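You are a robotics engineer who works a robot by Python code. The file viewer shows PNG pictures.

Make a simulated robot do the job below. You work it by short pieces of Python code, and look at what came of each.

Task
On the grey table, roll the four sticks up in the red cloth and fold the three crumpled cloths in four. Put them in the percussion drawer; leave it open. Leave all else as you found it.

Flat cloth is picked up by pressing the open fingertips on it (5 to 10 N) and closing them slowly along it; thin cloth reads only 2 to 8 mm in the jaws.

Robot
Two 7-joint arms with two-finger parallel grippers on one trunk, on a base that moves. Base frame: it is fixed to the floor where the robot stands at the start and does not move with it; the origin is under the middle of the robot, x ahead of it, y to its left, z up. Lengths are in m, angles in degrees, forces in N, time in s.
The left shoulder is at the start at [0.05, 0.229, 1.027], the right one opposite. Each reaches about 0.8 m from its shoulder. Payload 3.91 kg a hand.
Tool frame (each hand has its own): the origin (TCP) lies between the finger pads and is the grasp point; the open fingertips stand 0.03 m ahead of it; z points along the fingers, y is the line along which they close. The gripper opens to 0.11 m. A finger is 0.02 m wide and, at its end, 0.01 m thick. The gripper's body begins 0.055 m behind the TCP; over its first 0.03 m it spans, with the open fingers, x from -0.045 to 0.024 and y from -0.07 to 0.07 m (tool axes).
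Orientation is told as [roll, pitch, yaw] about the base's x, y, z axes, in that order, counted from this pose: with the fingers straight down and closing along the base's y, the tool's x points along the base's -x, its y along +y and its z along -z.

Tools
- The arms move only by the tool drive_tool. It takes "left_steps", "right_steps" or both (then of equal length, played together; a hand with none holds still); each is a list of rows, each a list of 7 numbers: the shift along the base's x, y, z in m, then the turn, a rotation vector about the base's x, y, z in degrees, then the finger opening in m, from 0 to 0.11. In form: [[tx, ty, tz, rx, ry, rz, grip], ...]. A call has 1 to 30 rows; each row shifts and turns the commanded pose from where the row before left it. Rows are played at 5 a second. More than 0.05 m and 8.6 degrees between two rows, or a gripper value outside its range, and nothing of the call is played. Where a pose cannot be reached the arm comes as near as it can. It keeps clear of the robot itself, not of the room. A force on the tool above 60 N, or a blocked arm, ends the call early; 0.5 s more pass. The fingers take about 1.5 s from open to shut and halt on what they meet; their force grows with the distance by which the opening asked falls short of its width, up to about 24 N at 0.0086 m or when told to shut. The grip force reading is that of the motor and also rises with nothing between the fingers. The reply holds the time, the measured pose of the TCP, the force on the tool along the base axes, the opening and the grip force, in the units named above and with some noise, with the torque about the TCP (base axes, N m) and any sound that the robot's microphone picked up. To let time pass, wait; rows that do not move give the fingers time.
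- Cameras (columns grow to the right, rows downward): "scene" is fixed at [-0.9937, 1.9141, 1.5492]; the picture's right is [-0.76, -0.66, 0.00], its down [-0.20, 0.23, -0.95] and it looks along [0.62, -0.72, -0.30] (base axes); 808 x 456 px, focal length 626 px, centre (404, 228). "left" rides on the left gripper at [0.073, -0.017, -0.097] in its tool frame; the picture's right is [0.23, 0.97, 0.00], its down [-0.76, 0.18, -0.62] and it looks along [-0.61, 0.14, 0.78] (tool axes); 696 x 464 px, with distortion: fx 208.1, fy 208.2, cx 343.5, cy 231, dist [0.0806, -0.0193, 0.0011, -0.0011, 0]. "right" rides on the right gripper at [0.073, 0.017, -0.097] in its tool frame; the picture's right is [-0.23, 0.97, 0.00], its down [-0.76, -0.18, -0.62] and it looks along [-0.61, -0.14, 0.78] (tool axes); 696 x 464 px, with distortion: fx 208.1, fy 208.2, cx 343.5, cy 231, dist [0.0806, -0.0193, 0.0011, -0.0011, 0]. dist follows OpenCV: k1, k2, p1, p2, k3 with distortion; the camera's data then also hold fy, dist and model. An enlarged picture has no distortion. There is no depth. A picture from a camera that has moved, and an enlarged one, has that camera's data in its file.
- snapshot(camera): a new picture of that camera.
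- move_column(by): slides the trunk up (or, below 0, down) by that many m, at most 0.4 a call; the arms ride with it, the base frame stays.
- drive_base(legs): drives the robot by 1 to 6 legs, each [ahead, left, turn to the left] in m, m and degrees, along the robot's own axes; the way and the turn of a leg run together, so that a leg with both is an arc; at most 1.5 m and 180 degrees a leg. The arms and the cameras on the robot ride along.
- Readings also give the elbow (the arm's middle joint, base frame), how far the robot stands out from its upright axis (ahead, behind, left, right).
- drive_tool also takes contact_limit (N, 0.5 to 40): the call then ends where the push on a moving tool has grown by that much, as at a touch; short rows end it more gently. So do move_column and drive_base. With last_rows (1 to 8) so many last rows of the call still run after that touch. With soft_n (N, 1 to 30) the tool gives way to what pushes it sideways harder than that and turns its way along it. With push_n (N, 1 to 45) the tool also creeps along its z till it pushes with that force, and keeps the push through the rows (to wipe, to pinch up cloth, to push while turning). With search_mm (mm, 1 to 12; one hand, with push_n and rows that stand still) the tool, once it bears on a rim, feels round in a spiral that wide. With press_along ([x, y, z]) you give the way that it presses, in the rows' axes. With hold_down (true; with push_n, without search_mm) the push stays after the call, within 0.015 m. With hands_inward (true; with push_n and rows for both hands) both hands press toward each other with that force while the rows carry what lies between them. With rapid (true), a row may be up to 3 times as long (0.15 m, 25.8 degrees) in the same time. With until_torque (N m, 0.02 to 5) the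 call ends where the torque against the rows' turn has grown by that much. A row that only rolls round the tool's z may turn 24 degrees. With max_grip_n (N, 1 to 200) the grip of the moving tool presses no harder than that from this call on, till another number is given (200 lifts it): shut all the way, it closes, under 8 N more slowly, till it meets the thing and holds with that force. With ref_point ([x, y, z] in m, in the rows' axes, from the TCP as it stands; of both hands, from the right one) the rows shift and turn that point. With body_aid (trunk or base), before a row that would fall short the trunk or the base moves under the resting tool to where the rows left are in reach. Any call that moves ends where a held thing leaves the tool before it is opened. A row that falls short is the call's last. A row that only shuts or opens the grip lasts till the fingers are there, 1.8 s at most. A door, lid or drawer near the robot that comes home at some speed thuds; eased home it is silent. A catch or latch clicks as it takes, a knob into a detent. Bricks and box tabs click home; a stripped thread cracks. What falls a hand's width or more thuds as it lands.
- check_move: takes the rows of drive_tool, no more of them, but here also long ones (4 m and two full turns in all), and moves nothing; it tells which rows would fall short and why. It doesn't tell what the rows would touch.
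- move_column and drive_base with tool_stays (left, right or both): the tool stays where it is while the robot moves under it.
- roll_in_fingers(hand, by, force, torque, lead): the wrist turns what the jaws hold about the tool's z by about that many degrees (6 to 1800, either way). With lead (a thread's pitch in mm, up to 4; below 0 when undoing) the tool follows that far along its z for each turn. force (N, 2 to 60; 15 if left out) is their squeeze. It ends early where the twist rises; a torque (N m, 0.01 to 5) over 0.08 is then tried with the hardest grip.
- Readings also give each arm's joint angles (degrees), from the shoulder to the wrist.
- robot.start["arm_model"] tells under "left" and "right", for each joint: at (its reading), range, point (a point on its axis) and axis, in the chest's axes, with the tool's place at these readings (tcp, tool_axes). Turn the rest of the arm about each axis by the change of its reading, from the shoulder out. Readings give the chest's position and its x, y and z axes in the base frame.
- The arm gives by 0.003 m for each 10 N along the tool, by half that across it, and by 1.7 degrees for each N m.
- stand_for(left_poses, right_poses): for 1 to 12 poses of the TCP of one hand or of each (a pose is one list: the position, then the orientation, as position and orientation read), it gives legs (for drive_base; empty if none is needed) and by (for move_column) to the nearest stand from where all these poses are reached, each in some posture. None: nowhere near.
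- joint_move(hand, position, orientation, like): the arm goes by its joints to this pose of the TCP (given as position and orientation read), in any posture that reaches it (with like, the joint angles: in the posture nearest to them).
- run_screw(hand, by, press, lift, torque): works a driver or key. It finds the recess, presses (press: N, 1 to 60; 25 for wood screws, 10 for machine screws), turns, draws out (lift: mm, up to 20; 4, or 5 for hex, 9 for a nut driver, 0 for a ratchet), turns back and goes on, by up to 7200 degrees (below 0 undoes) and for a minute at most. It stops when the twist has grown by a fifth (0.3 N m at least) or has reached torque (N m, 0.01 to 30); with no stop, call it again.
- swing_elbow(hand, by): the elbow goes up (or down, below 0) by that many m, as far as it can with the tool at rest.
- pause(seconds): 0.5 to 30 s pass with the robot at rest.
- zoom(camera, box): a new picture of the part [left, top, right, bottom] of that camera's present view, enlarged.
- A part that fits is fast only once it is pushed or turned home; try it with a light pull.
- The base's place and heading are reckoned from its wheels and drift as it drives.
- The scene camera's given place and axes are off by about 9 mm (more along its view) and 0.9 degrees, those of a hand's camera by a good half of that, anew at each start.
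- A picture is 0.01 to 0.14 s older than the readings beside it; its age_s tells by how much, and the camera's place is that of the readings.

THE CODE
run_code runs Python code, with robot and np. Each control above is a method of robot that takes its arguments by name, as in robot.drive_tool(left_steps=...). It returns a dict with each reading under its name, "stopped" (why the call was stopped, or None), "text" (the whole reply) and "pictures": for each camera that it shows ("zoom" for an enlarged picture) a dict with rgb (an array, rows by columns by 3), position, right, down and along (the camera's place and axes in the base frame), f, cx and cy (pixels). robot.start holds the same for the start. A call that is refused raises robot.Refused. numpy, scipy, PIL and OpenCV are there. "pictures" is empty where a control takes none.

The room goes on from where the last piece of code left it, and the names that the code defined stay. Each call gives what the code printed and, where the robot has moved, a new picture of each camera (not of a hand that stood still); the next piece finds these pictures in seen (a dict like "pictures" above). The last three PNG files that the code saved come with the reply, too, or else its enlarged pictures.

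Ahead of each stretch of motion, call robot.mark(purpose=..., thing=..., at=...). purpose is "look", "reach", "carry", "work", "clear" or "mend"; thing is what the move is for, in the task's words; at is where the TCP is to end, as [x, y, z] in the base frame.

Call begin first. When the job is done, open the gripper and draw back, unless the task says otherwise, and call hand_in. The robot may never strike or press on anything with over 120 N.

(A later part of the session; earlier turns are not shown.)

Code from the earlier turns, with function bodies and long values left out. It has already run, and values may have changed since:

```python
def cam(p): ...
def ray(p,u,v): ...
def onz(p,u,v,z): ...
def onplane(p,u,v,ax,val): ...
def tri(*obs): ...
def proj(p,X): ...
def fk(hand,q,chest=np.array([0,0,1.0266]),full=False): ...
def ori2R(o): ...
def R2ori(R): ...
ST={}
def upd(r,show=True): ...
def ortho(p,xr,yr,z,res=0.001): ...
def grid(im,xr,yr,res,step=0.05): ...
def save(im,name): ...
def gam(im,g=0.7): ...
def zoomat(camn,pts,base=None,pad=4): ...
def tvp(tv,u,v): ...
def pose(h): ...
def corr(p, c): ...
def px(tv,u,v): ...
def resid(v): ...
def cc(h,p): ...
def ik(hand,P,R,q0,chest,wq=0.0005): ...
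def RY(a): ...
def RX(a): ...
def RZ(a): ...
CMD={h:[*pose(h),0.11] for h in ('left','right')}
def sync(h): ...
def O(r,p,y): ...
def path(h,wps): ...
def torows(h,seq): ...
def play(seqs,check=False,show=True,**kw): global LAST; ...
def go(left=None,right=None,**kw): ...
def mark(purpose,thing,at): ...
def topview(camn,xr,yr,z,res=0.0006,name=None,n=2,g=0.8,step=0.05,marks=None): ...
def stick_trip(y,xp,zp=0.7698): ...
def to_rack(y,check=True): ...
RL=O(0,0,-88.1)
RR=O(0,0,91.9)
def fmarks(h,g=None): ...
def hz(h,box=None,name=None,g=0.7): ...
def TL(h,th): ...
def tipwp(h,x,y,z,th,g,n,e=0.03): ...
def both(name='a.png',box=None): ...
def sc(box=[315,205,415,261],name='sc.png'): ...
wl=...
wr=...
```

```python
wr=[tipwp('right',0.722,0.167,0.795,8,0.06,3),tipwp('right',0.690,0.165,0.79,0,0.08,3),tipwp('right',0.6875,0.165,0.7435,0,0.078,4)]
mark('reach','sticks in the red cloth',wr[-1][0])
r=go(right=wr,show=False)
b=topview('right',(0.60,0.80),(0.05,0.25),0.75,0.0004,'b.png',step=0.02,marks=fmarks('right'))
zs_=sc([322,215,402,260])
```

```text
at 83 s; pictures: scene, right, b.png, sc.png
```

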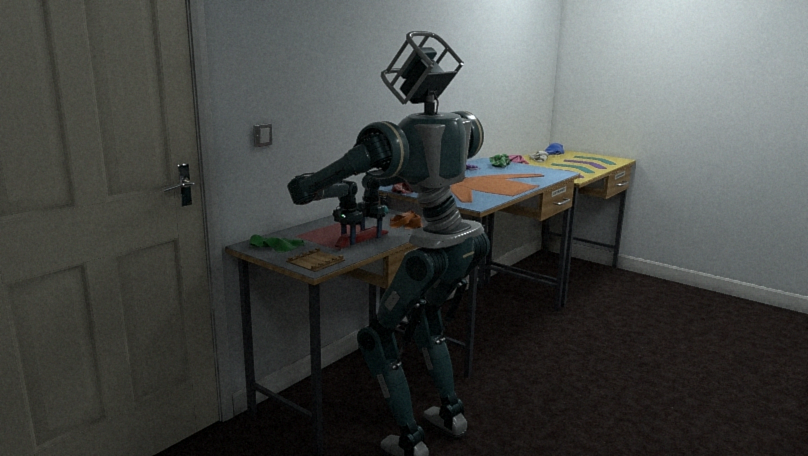

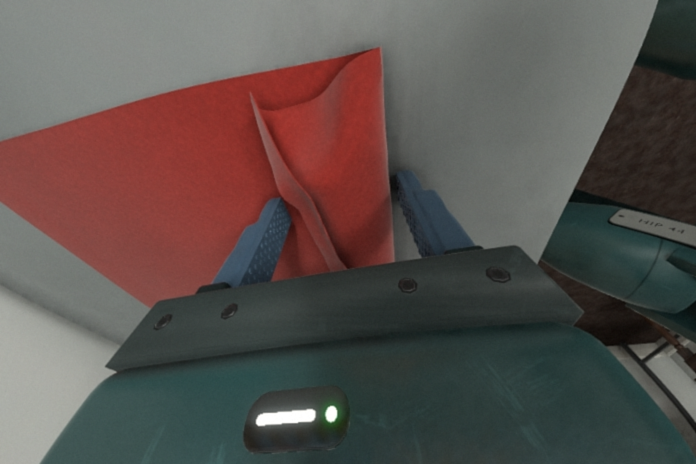

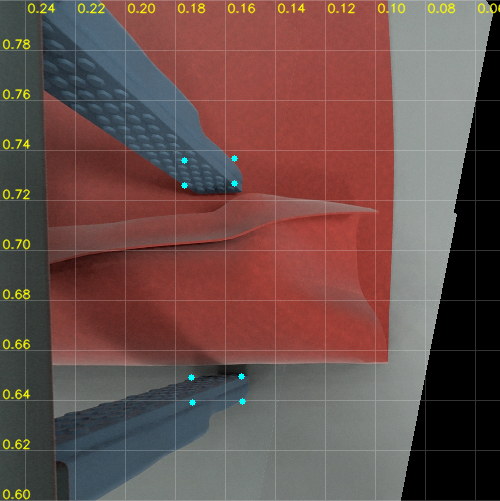

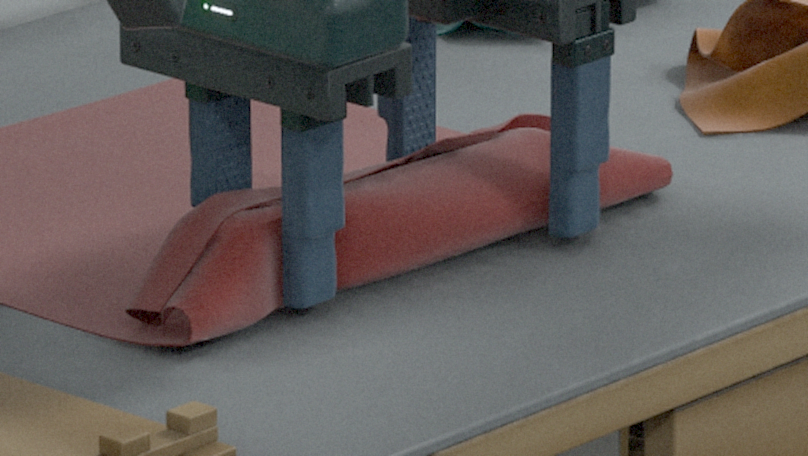

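```python
mark('work','sticks in the red cloth',CMD['right'][0])
r=go(right=[(None,None,0.03,2),(None,None,None,1)],max_grip_n=9)
EC=0.016
def cw(h,x,z,th,g,n,e=None):
    y=0.300 if h=='left' else 0.165
    xx=x+(0 if h=='left' else 0.0005)
    return tipwp(h,xx,y,z,th,g,n,e=EC if e is None else e)
arc=[(0.684,0.765,14,2),(0.676,0.772,33,3),(0.668,0.774,50,3)]
wl=[cw('left',x,z,th,None,n) for x,z,th,n in arc];wr=[cw('right',x,z,th,None,n) for x,z,th,n in arc]
go(left=wl,right=wr,check=True)
both(box=[160,0,540,264]);zs_=sc([322,215,402,260])
```

```text
t=86.8 stop=None
  L p=[0.6873, 0.2998, 0.7734] o=[0.1, 0.0, -88.2] F=[1.3, 0.1, 0.7] gap=0.0306 gf=2.5 q=[58, 24, -92, 98, 59, -80, -10]
  R p=[0.6869, 0.1647, 0.7736] o=[0.0, -0.2, 92.3] F=[-0.4, 0.1, 0.0] gap=0.0314 gf=3.2 q=[51, 29, -83, 102, 55, -84, -20]
left rows 8 max step 0.004 7.0
right rows 8 max step 0.004 7.0
every row is in reach
at 87 s; pictures: scene, right, a.png, sc.png
```

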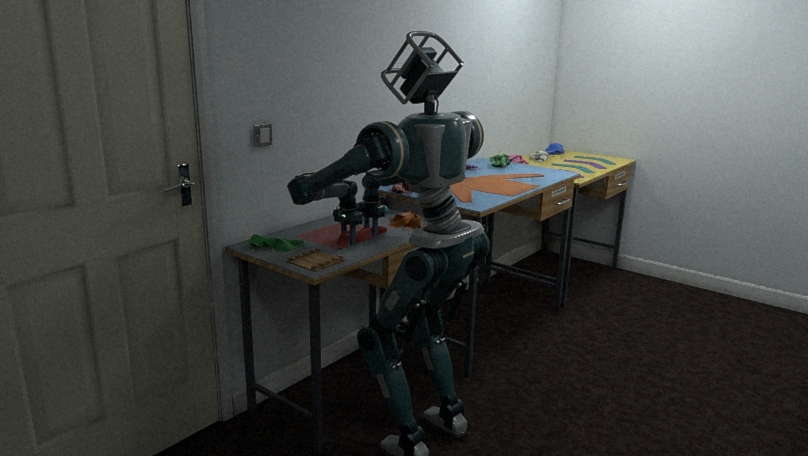

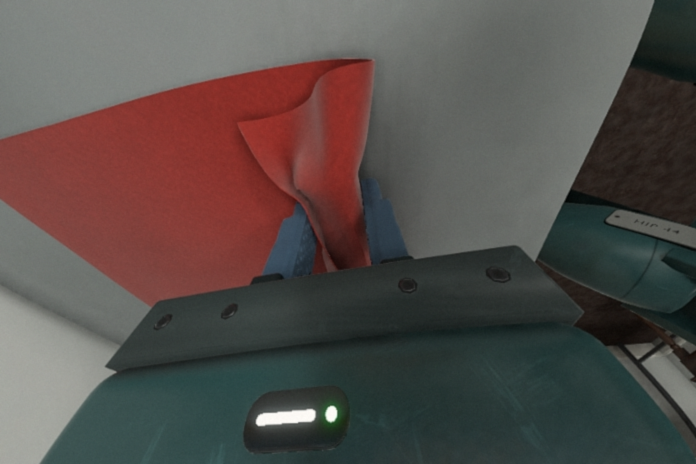

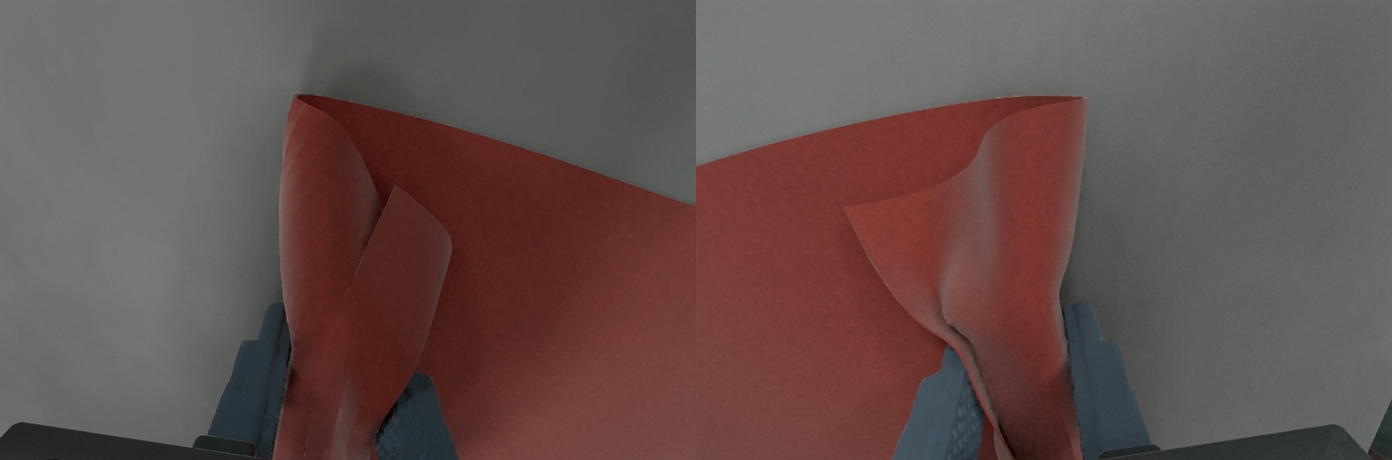

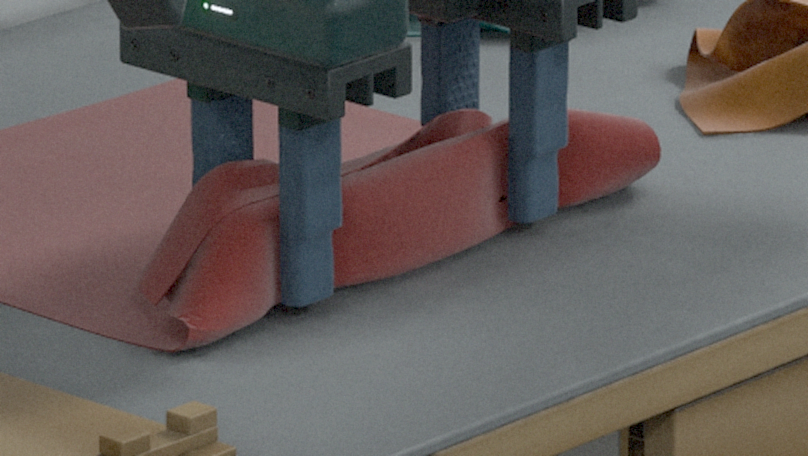

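```python
zs_=sc([335,222,391,254])
both(box=[260,130,430,264])
```

```text
at 87 s; pictures: sc.png, a.png
```

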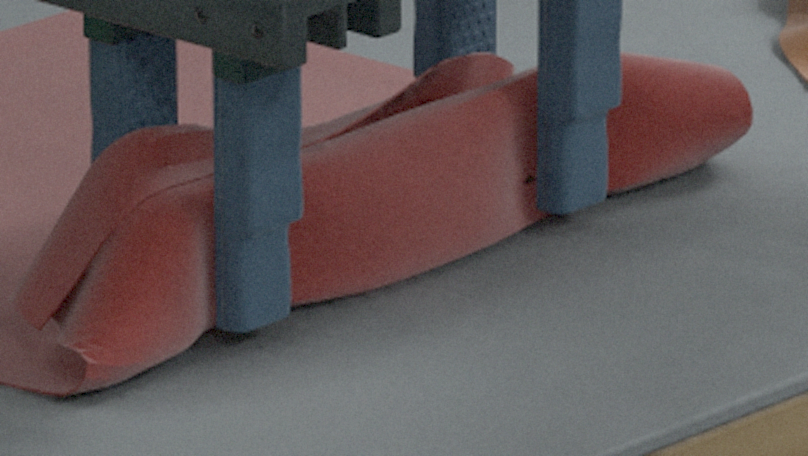

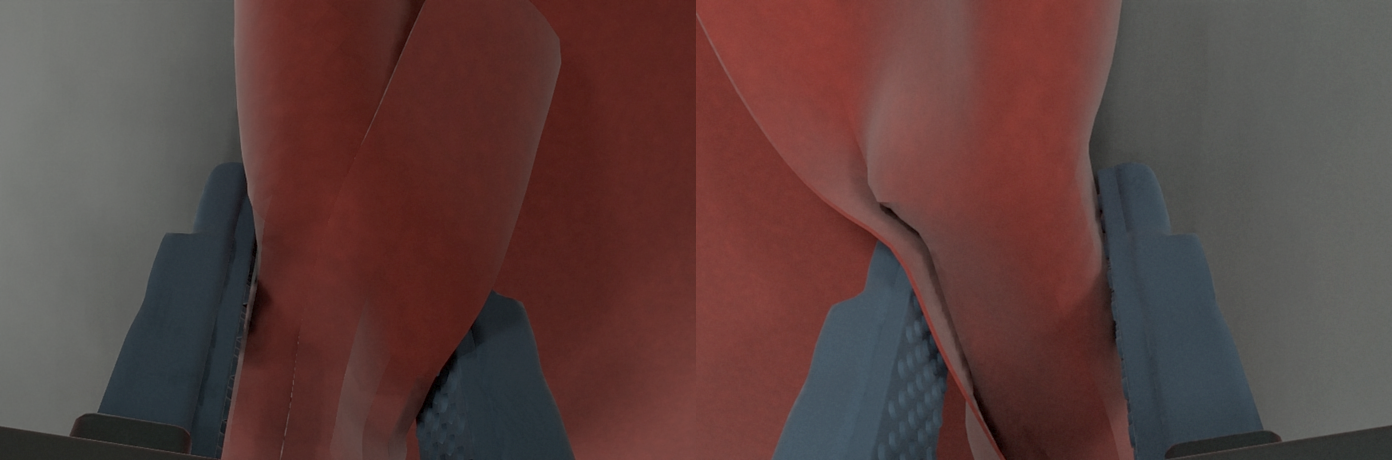

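```python
mark('work','sticks in the red cloth',wl[-1][0])
r=go(left=wl,right=wr)
both(box=[160,0,540,264]);zs_=sc([322,215,402,260])
```

```text
t=88.2 stop=stopped in row 5 (left hand): the held thing left the tool; the commanded pose is now the measured one
  L p=[0.6845, 0.2999, 0.785] o=[-31.8, 0.0, -88.2] F=[0.2, 0.2, -0.2] gap=0.0299 gf=0.7 q=[58, 16, -86, 73, 90, -94, -31]
  R p=[0.6861, 0.1649, 0.7854] o=[31.8, -0.2, 91.9] F=[-0.3, -0.4, 0.0] gap=0.0301 gf=0.2 q=[54, 20, -78, 76, 83, -100, -37]
at 90 s; pictures: scene, right, left, a.png, sc.png
```

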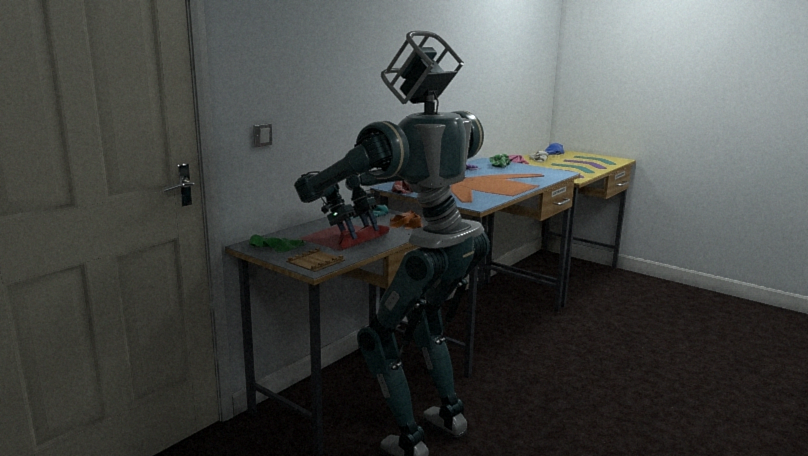

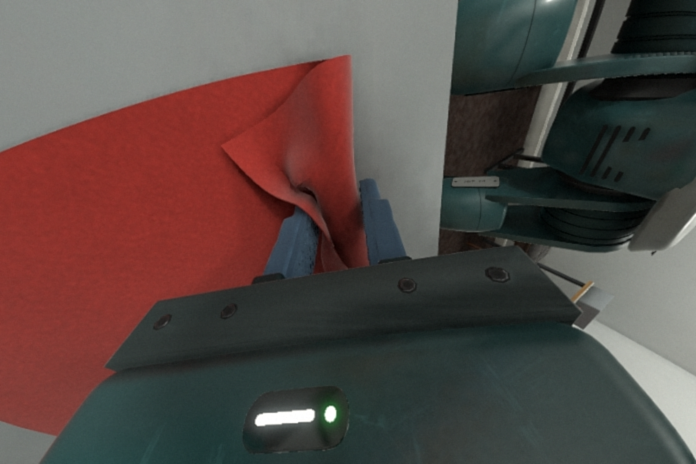

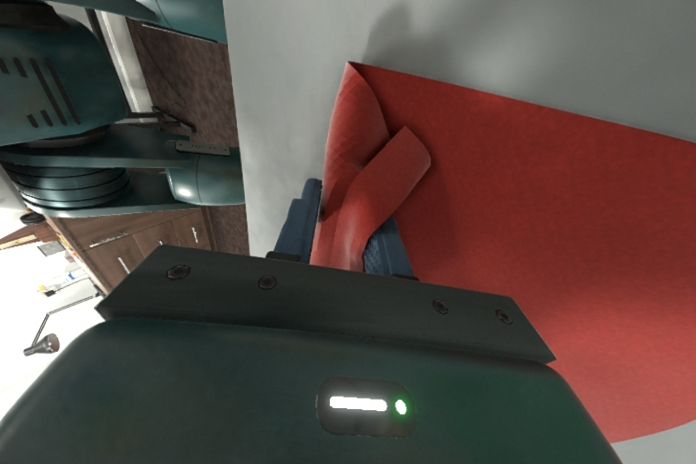

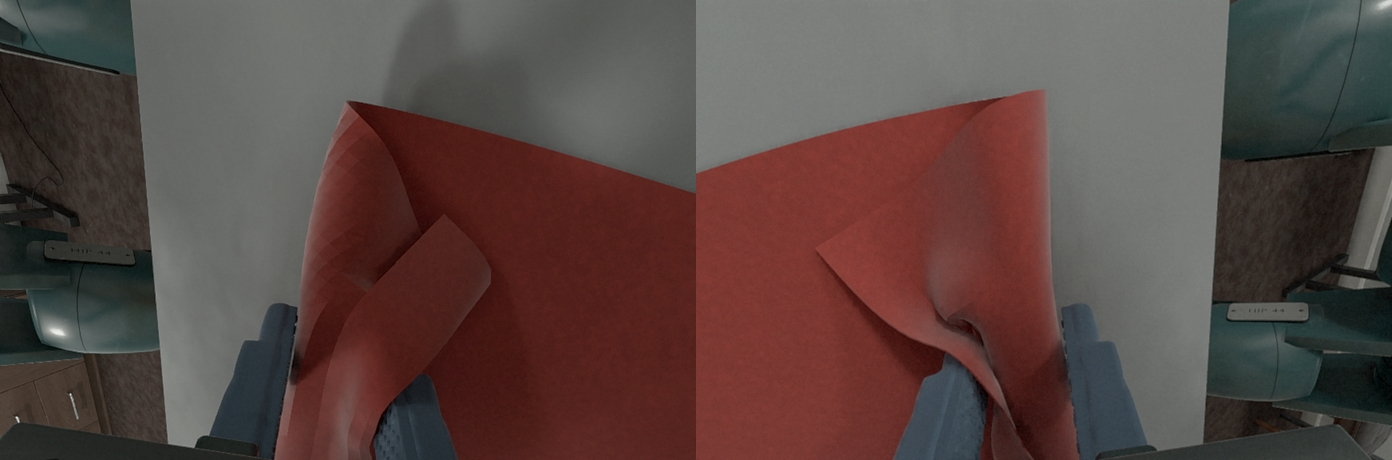

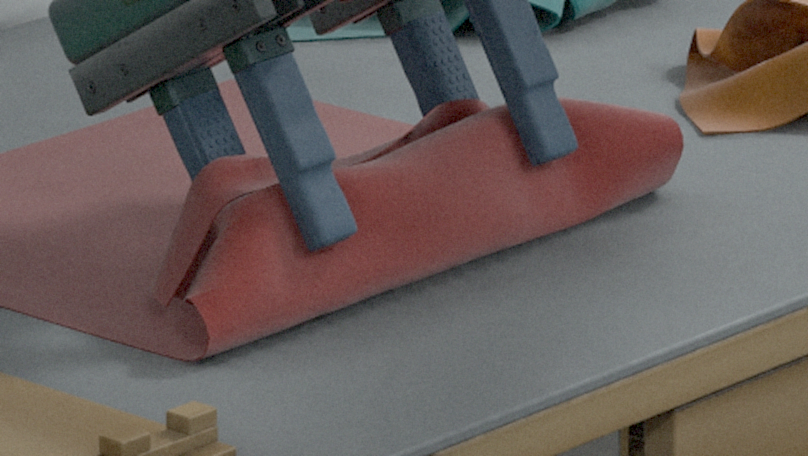

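```python
for h in ('left','right'): sync(h)
def tw(h,x,z,th,g,n): return cw(h,x,z,th,g,n,e=0.03)
arc=[(0.676,0.762,24,0.05,3),(0.684,0.768,12,0.068,3),(0.684,0.795,4,0.06,3),(0.668,0.80,0,0.02,3)]
wl=[tw('left',*a) for a in arc];wr=[tw('right',*a) for a in arc]
mark('mend','sticks in the red cloth',wl[-1][0])
r=go(left=wl,right=wr)
def tv_both(xr=(0.60,0.80),z=0.755,name='b.png'):
    a=topview('left',xr,(0.22,0.42),z,0.0004,None,step=0.02,marks=fmarks('left'))
    b=topview('right',xr,(0.05,0.25),z,0.0004,None,step=0.02,marks=fmarks('right'))
    n=min(len(a['out']),len(b['out']));save(np.hstack([a['out'][:n],b['out'][:n]]),name);return a,b
a,b=tv_both();zs_=sc([322,215,402,260])
```

```text
t=93.2 stop=None
  L p=[0.6678, 0.3002, 0.8297] o=[0.2, 0.1, -88.2] F=[0.1, -0.3, -0.3] gap=0.0474 gf=0.1 q=[63, 26, -91, 109, 63, -86, -4]
  R p=[0.6689, 0.1652, 0.8302] o=[0.2, -0.1, 91.9] F=[0.1, -0.2, -0.1] gap=0.0466 gf=0.1 q=[54, 31, -80, 112, 59, -92, -15]
at 95 s; pictures: scene, right, left, b.png, sc.png
```

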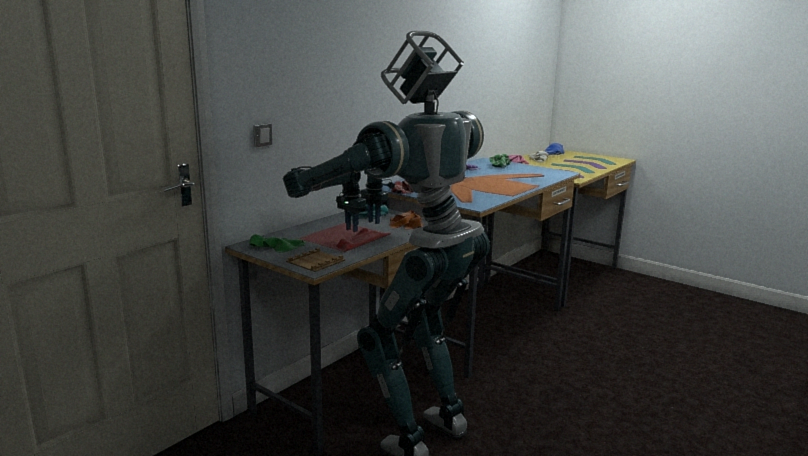

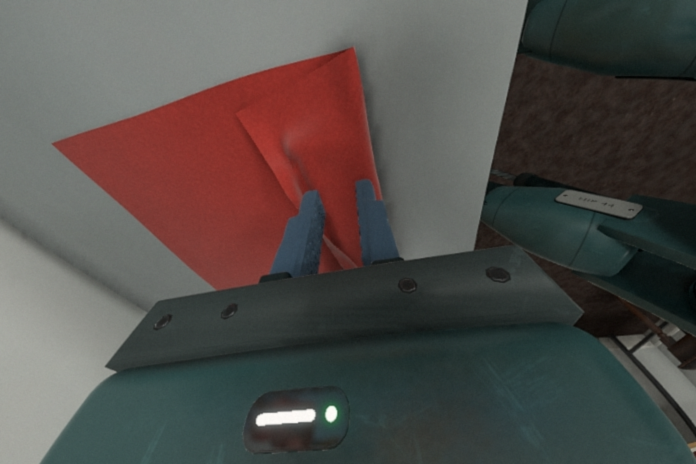

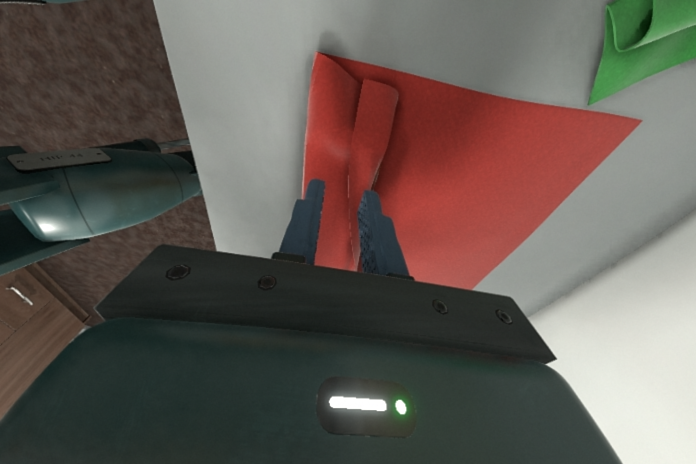

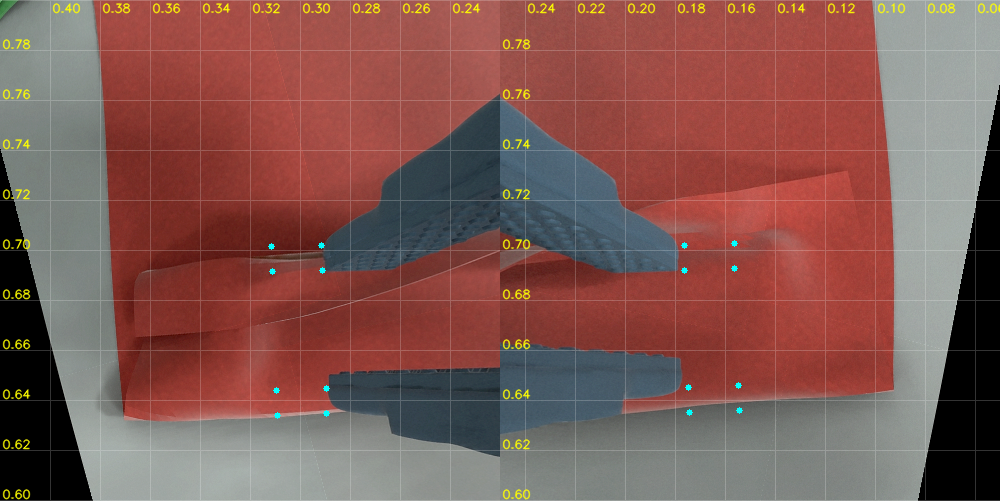

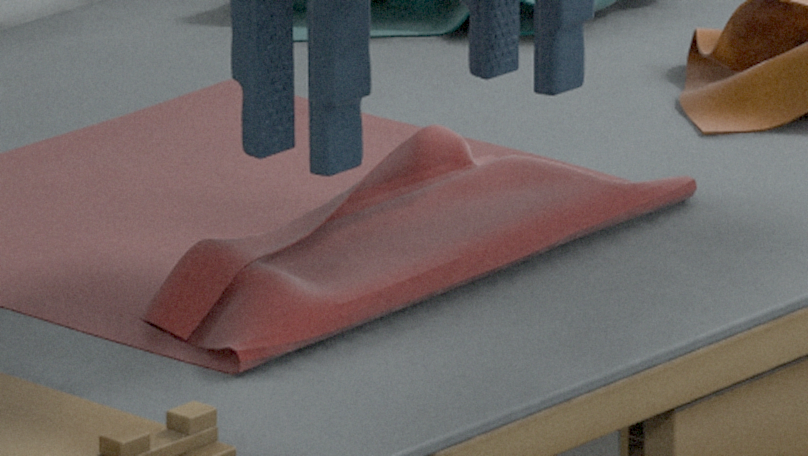

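```python
for uv,x in [((433,127),0.695),((340,208),0.68),((247,264),0.668),((205,240),0.695),((520,157),0.66),((400,215),0.655),((270,268),0.662),((350,290),0.643)]:
    print(uv,onplane(zs_,*uv,0,x))
print('far corners',onz(cc('left',seen['left']),642,121,0.737),onz(cc('right',seen['right']),52,143,0.737))
print('near fold corners',onz(cc('left',seen['left']),317,52,0.74),onz(cc('right',seen['right']),353,47,0.74))
both(box=[240,130,450,269])
```

```text
(433, 127) [0.695  0.1915 0.7768]
(340, 208) [0.68   0.2588 0.7623]
(247, 264) [0.668  0.3209 0.7573]
(205, 240) [0.695  0.3172 0.7598]
(520, 157) [0.66   0.1778 0.7688]
(400, 215) [0.655  0.2508 0.7632]
(270, 268) [0.662  0.3145 0.7556]
(350, 290) [0.643  0.2903 0.7451]
far corners [0.886  0.3908 0.737 ] [0.8938 0.1077 0.737 ]
near fold corners [0.6322 0.3703 0.74  ] [0.644  0.0926 0.74  ]
at 95 s; pictures: a.png
```

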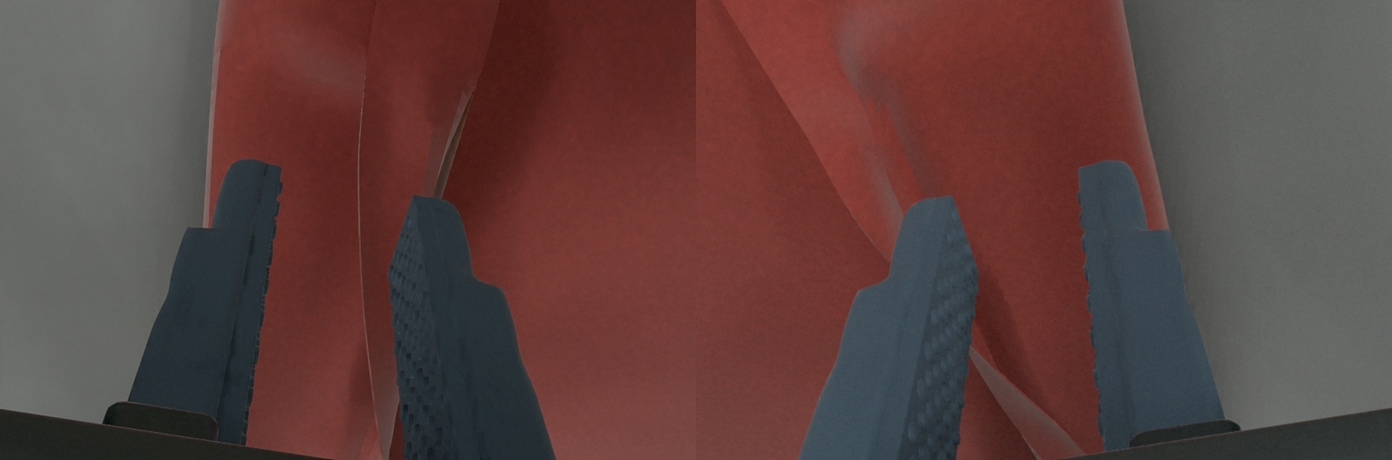

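```python
mark('work','red cloth',[0.66,0.255,0.795])
wl=[tipwp('left',0.664,0.285,0.795,0,0.02,3),tipwp('left',0.660,0.252,0.772,0,0.006,4)]
wr=[tipwp('right',0.76,0.135,0.80,0,0.04,3),tipwp('right',0.866,0.155,0.775,0,0.03,4)]
r=go(left=wl,right=wr,max_grip_n=200)
r=go(left=[tipwp('left',0.660,0.252,0.7625,0,None,2)],contact_limit=1.5)
hz('left',[200,60,500,264],'a.png');zs_=sc([322,215,402,260])
```

```text
t=96.9 stop=None
  L p=[0.6594, 0.2516, 0.8021] o=[-0.2, 0.0, -88.1] F=[0.1, -0.3, 0.1] gap=0.0066 gf=0.0 q=[60, 16, -92, 101, 60, -85, -2]
  R p=[0.8656, 0.1548, 0.8055] o=[-0.1, -0.2, 92.0] F=[0.0, 0.0, -0.1] gap=0.0297 gf=0.0 q=[64, 14, -77, 58, 65, -82, -49]
t=97.7 stop=None
  L p=[0.6593, 0.2518, 0.7917] o=[-0.2, 0.0, -88.2] F=[0.0, -0.2, 0.1] gap=0.0066 gf=0.0 q=[59, 16, -93, 100, 59, -84, -2]
  R p=[0.8653, 0.1548, 0.8053] o=[-0.1, -0.2, 92.0] F=[0.1, 0.0, 0.0] gap=0.0297 gf=0.0 q=[64, 14, -77, 58, 65, -82, -49]
at 98 s; pictures: scene, right, left, a.png, sc.png
```

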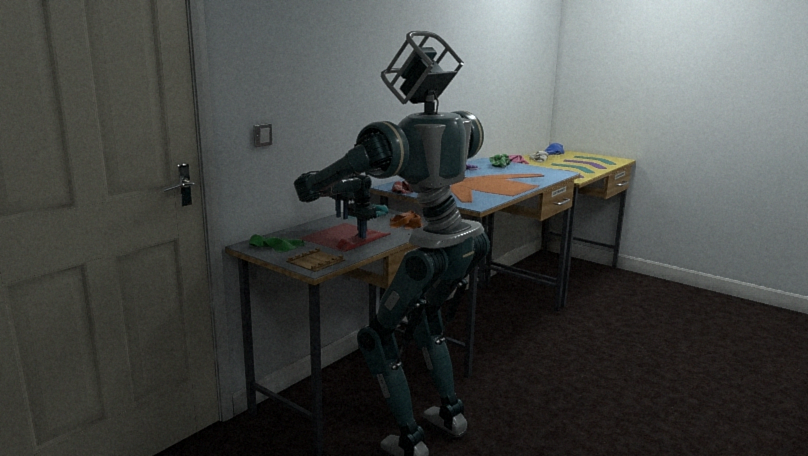

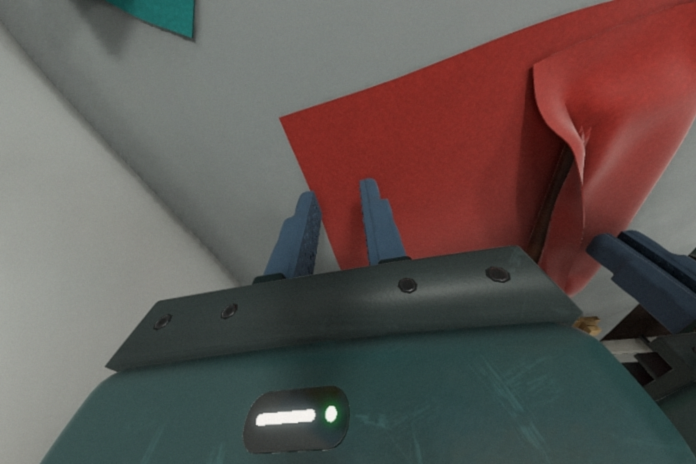

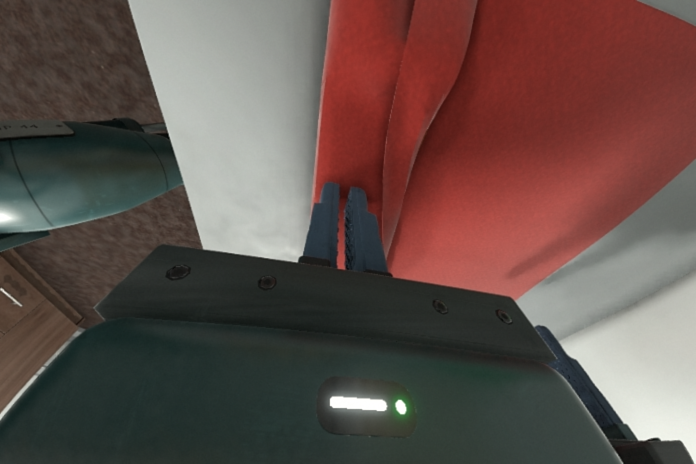

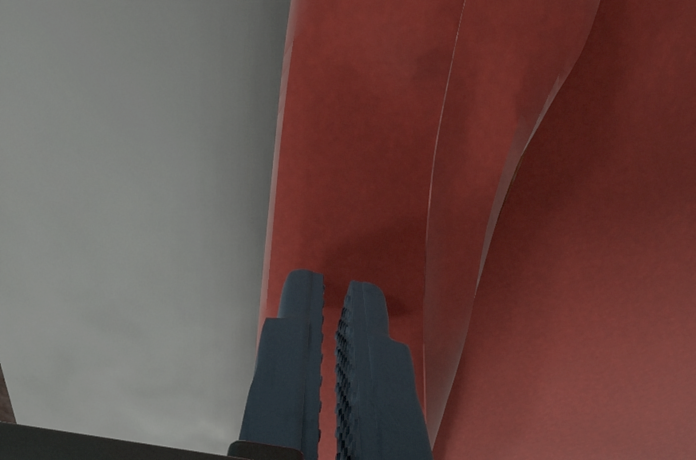

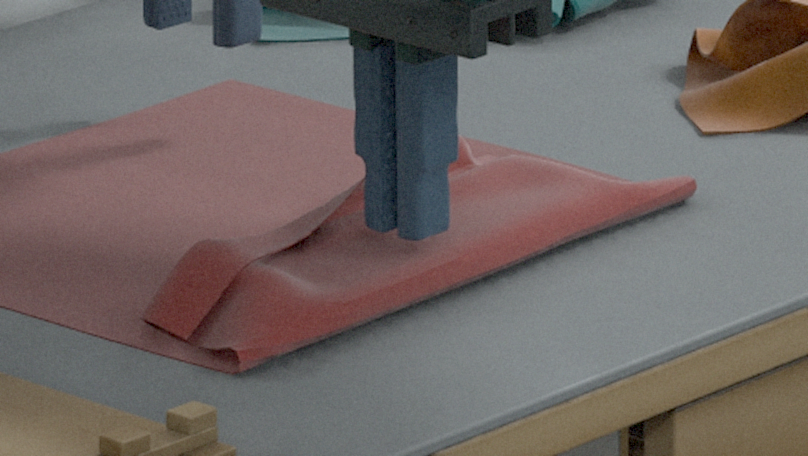

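```python
mark('work','red cloth',[0.73,0.28,0.79])
wl=[tipwp('left',0.69,0.256,0.7615,0,None,3),tipwp('left',0.712,0.275,0.760,0,None,3),tipwp('left',0.735,0.295,0.760,0,0.012,2),tipwp('left',0.82,0.32,0.78,0,0.03,3),tipwp('left',0.862,0.325,0.772,0,0.03,3)]
r=go(left=wl)
a,b=tv_both((0.72,0.94),0.737);zs_=sc([312,210,402,260])
```

```text
t=101.0 stop=None
  L p=[0.8608, 0.3254, 0.8022] o=[-0.3, 0.0, -88.1] F=[-0.2, -0.1, -0.1] gap=0.0302 gf=0.0 q=[68, 12, -86, 57, 72, -78, -42]
  R p=[0.8654, 0.1548, 0.8055] o=[-0.1, -0.2, 92.0] F=[0.0, 0.0, 0.0] gap=0.0297 gf=0.0 q=[64, 14, -77, 58, 65, -82, -49]
at 101 s; pictures: scene, left, b.png, sc.png
```

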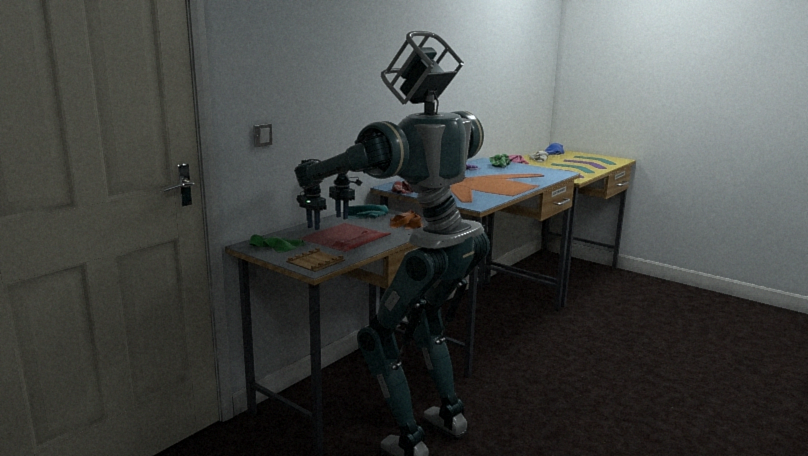

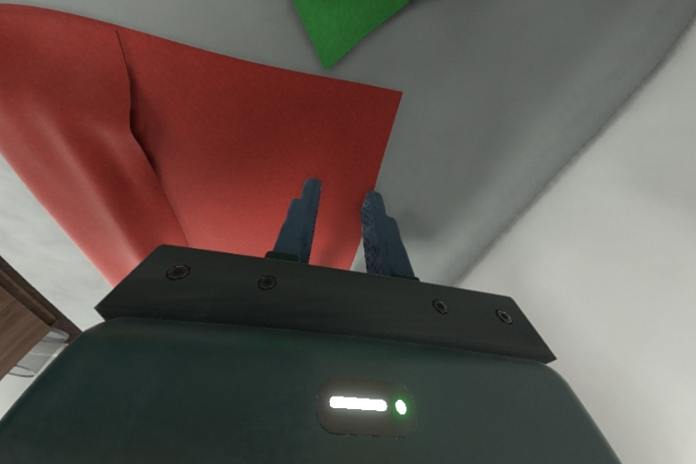

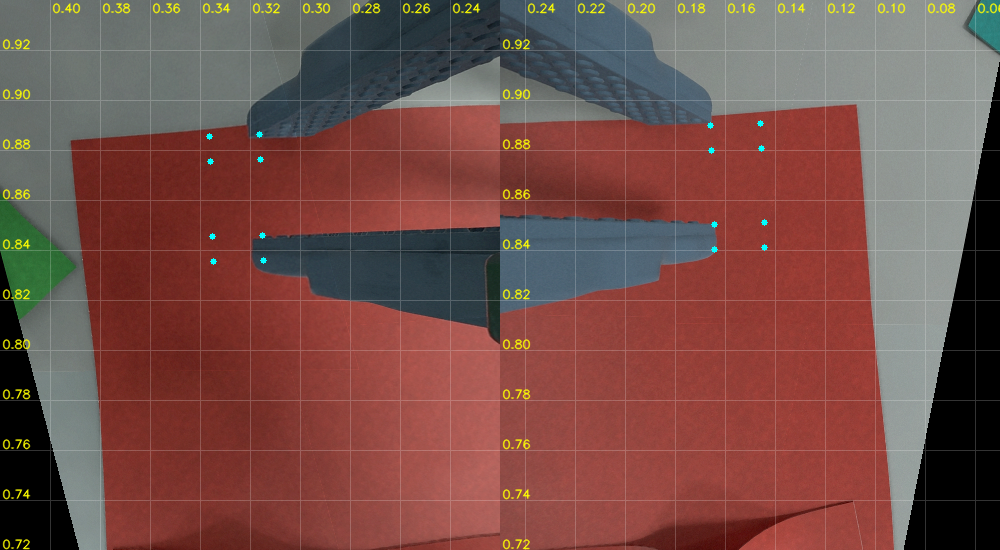

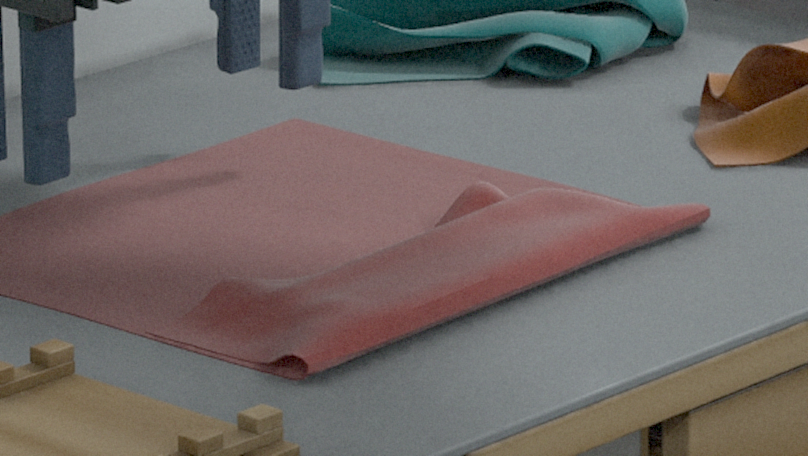

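```python
def pinch(spec,push=6,n=7,zc=0.7705):
    """spec: hand -> (P_xy, R, opening, shift vector while closing)"""
    go(**{h:[([s[0][0],s[0][1],zc],s[1],s[2],3)] for h,s in spec.items()},show=False)
    go(**{h:[(None,None,None,2)] for h in spec},push_n=push,show=False)
    print('press',{h:(ST[h+'_position'][2],ST[h+'_contact_force'][2]) for h in spec})
    for h in spec: sync(h)
    r=go(**{h:[(CMD[h][0]+np.r_[s[3],0],None,0.003,n),(None,None,0.0,2)] for h,s in spec.items()},push_n=push)
    for h in spec: sync(h)
    return r
mark('reach','red cloth',[0.871,0.325,0.77])
r=pinch({'left':([0.871,0.325],RL,0.033,[-0.013,-0.0004]),'right':([0.876,0.157],RR,0.033,[-0.013,-0.0004])})
both(box=[200,60,500,264]);zs_=sc([290,205,390,261])
```

```text
press {'left': (0.7706, 5.7), 'right': (0.768, 4.4)}
t=110.3 stop=None
  L p=[0.8569, 0.3234, 0.7707] o=[0.3, -0.2, -88.3] F=[0.5, -0.9, 4.9] gap=0.0018 gf=24.0 q=[64, 10, -86, 54, 70, -75, -43]
  R p=[0.863, 0.1576, 0.768] o=[0.0, -0.2, 92.1] F=[-0.6, 1.1, 7.0] gap=0.0019 gf=24.1 q=[61, 11, -77, 52, 63, -78, -52]
at 110 s; pictures: scene, right, left, a.png, sc.png
```

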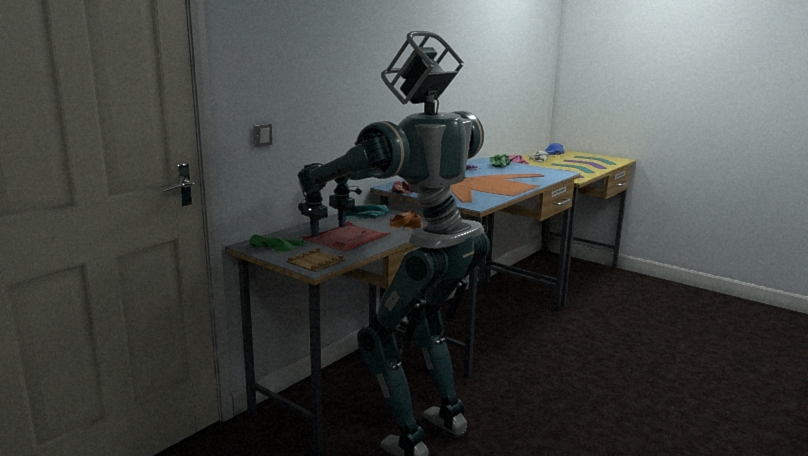

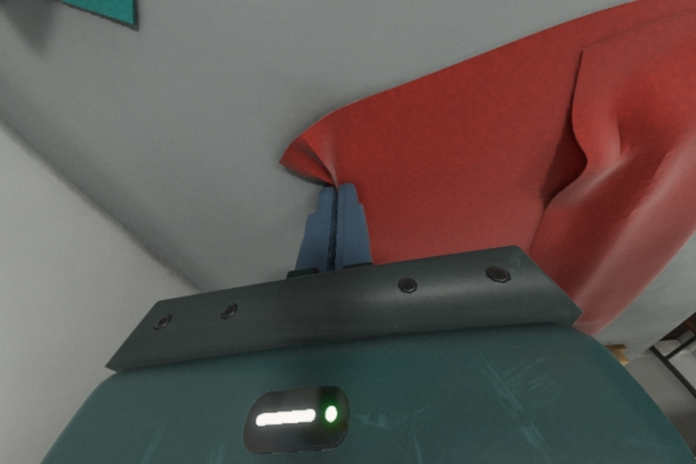

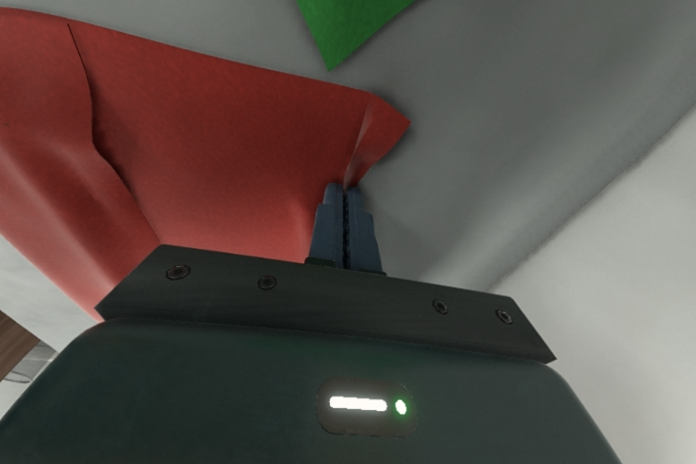

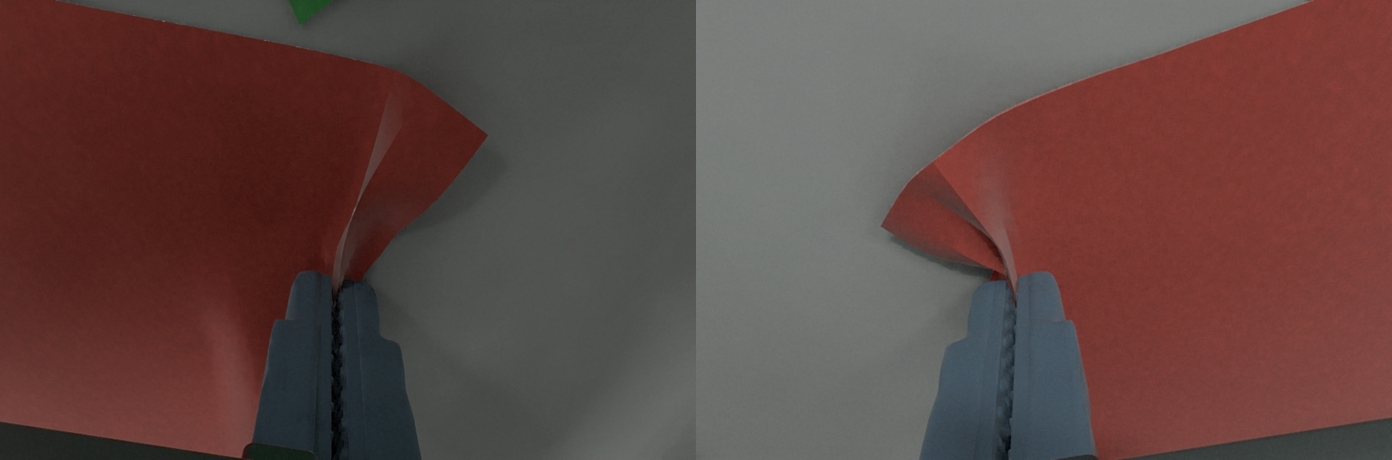

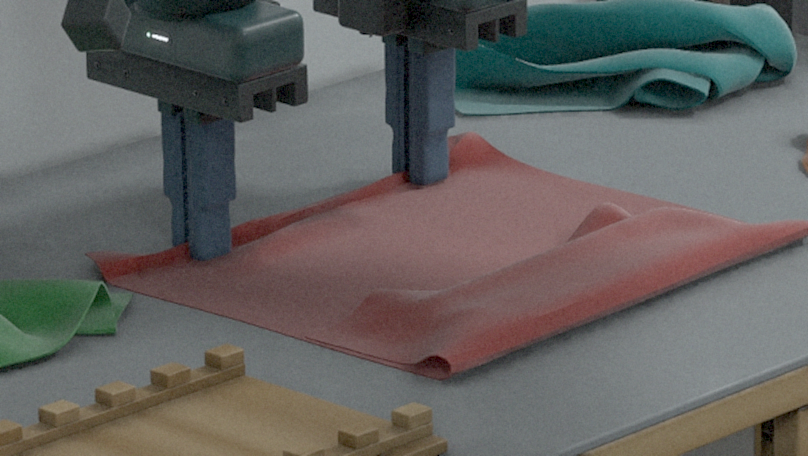

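```python
arc=[(0.845,0.765,-2,2),(0.80,0.82,-6,3),(0.72,0.845,-12,3),(0.645,0.825,-17,3),(0.602,0.785,-20,3),(0.582,0.752,-20,3)]
wl=[tipwp('left',x,0.3234+(x-0.857)*0.045,z,th,None,n) for x,z,th,n in arc]
wr=[tipwp('right',x+0.005,0.1576+(x-0.857)*0.045,z,th,None,n) for x,z,th,n in arc]
go(left=wl,right=wr,check=True)
mark('work','red cloth',wl[-1][0])
r=go(left=wl,right=wr)
a,b=tv_both((0.52,0.76),0.75);zs_=sc([325,212,415,262])
```

```text
left rows 17 max step 0.031 2.0
right rows 17 max step 0.031 2.0
every row is in reach
t=114.2 stop=None
  L p=[0.572, 0.3116, 0.7779] o=[19.7, -0.3, -88.0] F=[0.8, -4.1, 0.0] gap=0.0018 gf=24.4 q=[52, 26, -107, 126, 23, -92, 20]
  R p=[0.5753, 0.1448, 0.7777] o=[-19.9, -0.4, 91.9] F=[-0.4, 3.9, 0.6] gap=0.0019 gf=24.4 q=[40, 39, -96, 130, 16, -89, 3]
  off left [ 0.3  0.9 -2.3] 0.4
  off right [-1.4 -0.1 -2.5] 0.4
at 114 s; pictures: scene, right, left, b.png, sc.png
```

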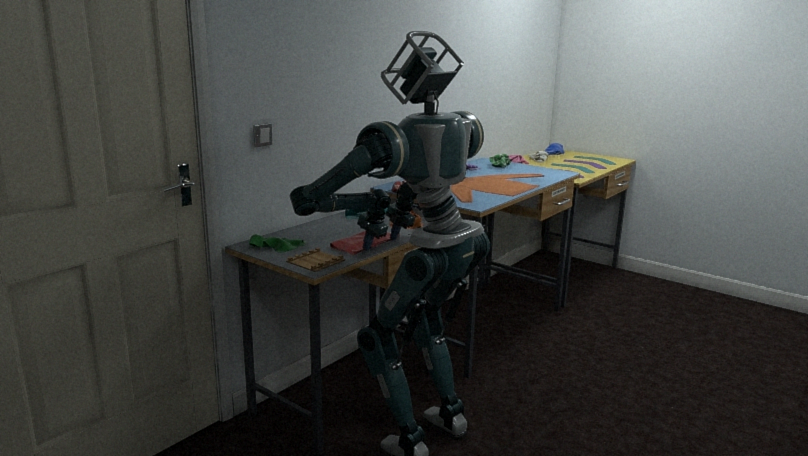

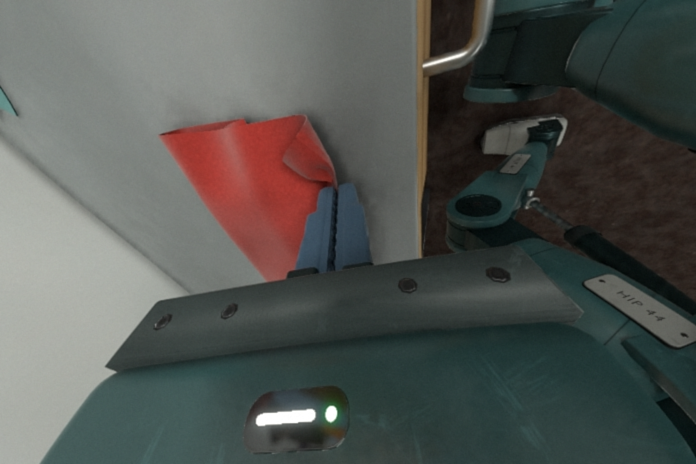

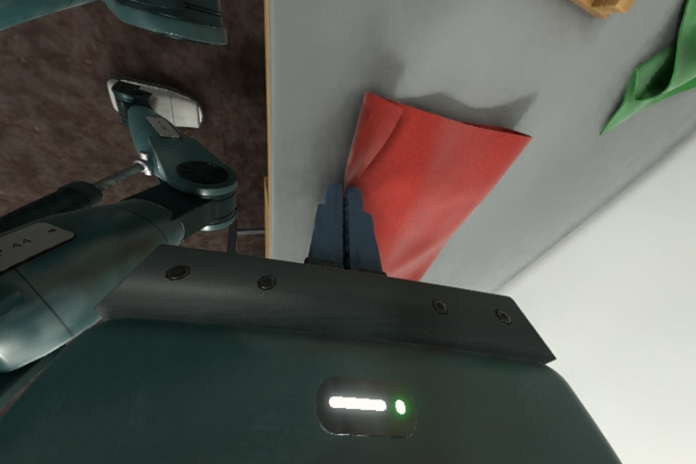

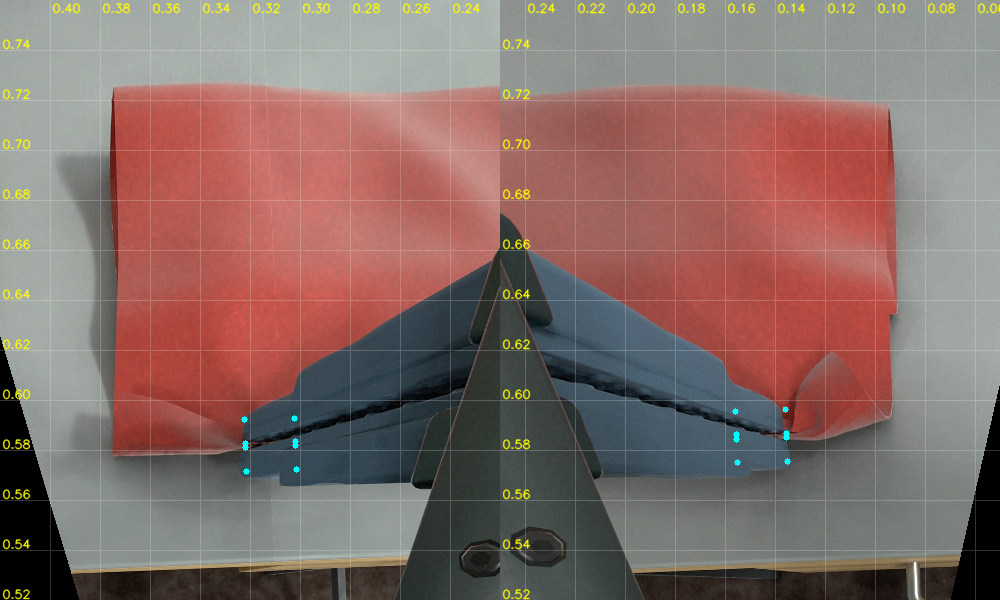

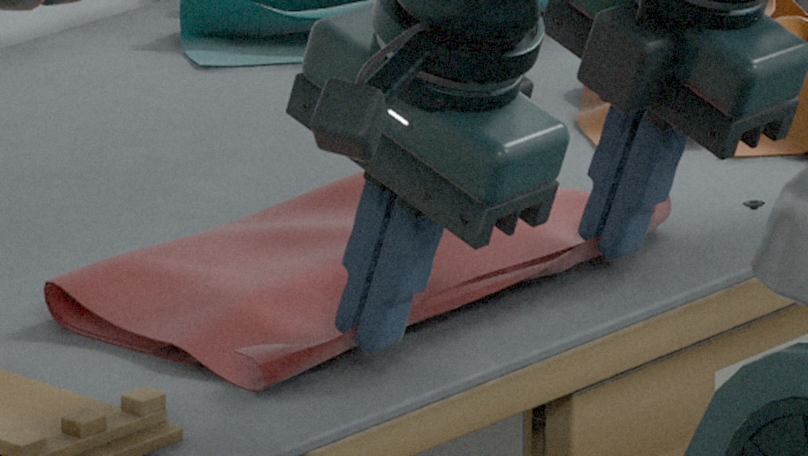

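```python
for h in ('left','right'): sync(h)
arc=[(0.568,0.749,-15,None,3),(0.568,0.752,-13,0.02,2),(0.575,0.785,-8,0.04,2),(0.63,0.80,-3,0.085,3),(0.665,0.795,0,0.108,3)]
wl=[tipwp('left',x,y,z,th,g,n) for (x,z,th,g,n),y in zip(arc,(0.310,0.310,0.310,0.305,0.30))]
wr=[tipwp('right',x+0.003,y,z,th,g,n) for (x,z,th,g,n),y in zip(arc,(0.1455,0.1455,0.147,0.158,0.165))]
mark('work','red cloth',wl[-1][0])
r=go(left=wl,right=wr)
a,b=tv_both((0.52,0.76),0.755);zs_=sc([325,212,415,262])
```

```text
t=117.1 stop=None
  L p=[0.6658, 0.3003, 0.8241] o=[-0.3, 0.4, -88.1] F=[-0.1, -0.1, 0.0] gap=0.1082 gf=0.1 q=[62, 25, -90, 108, 62, -87, -4]
  R p=[0.6696, 0.1642, 0.8242] o=[0.0, 0.4, 91.8] F=[-0.1, -0.1, 0.2] gap=0.1081 gf=0.1 q=[54, 31, -80, 111, 58, -92, -15]
  off right [ 1.6 -0.8 -0.8] 0.4
at 117 s; pictures: scene, right, left, b.png, sc.png
```

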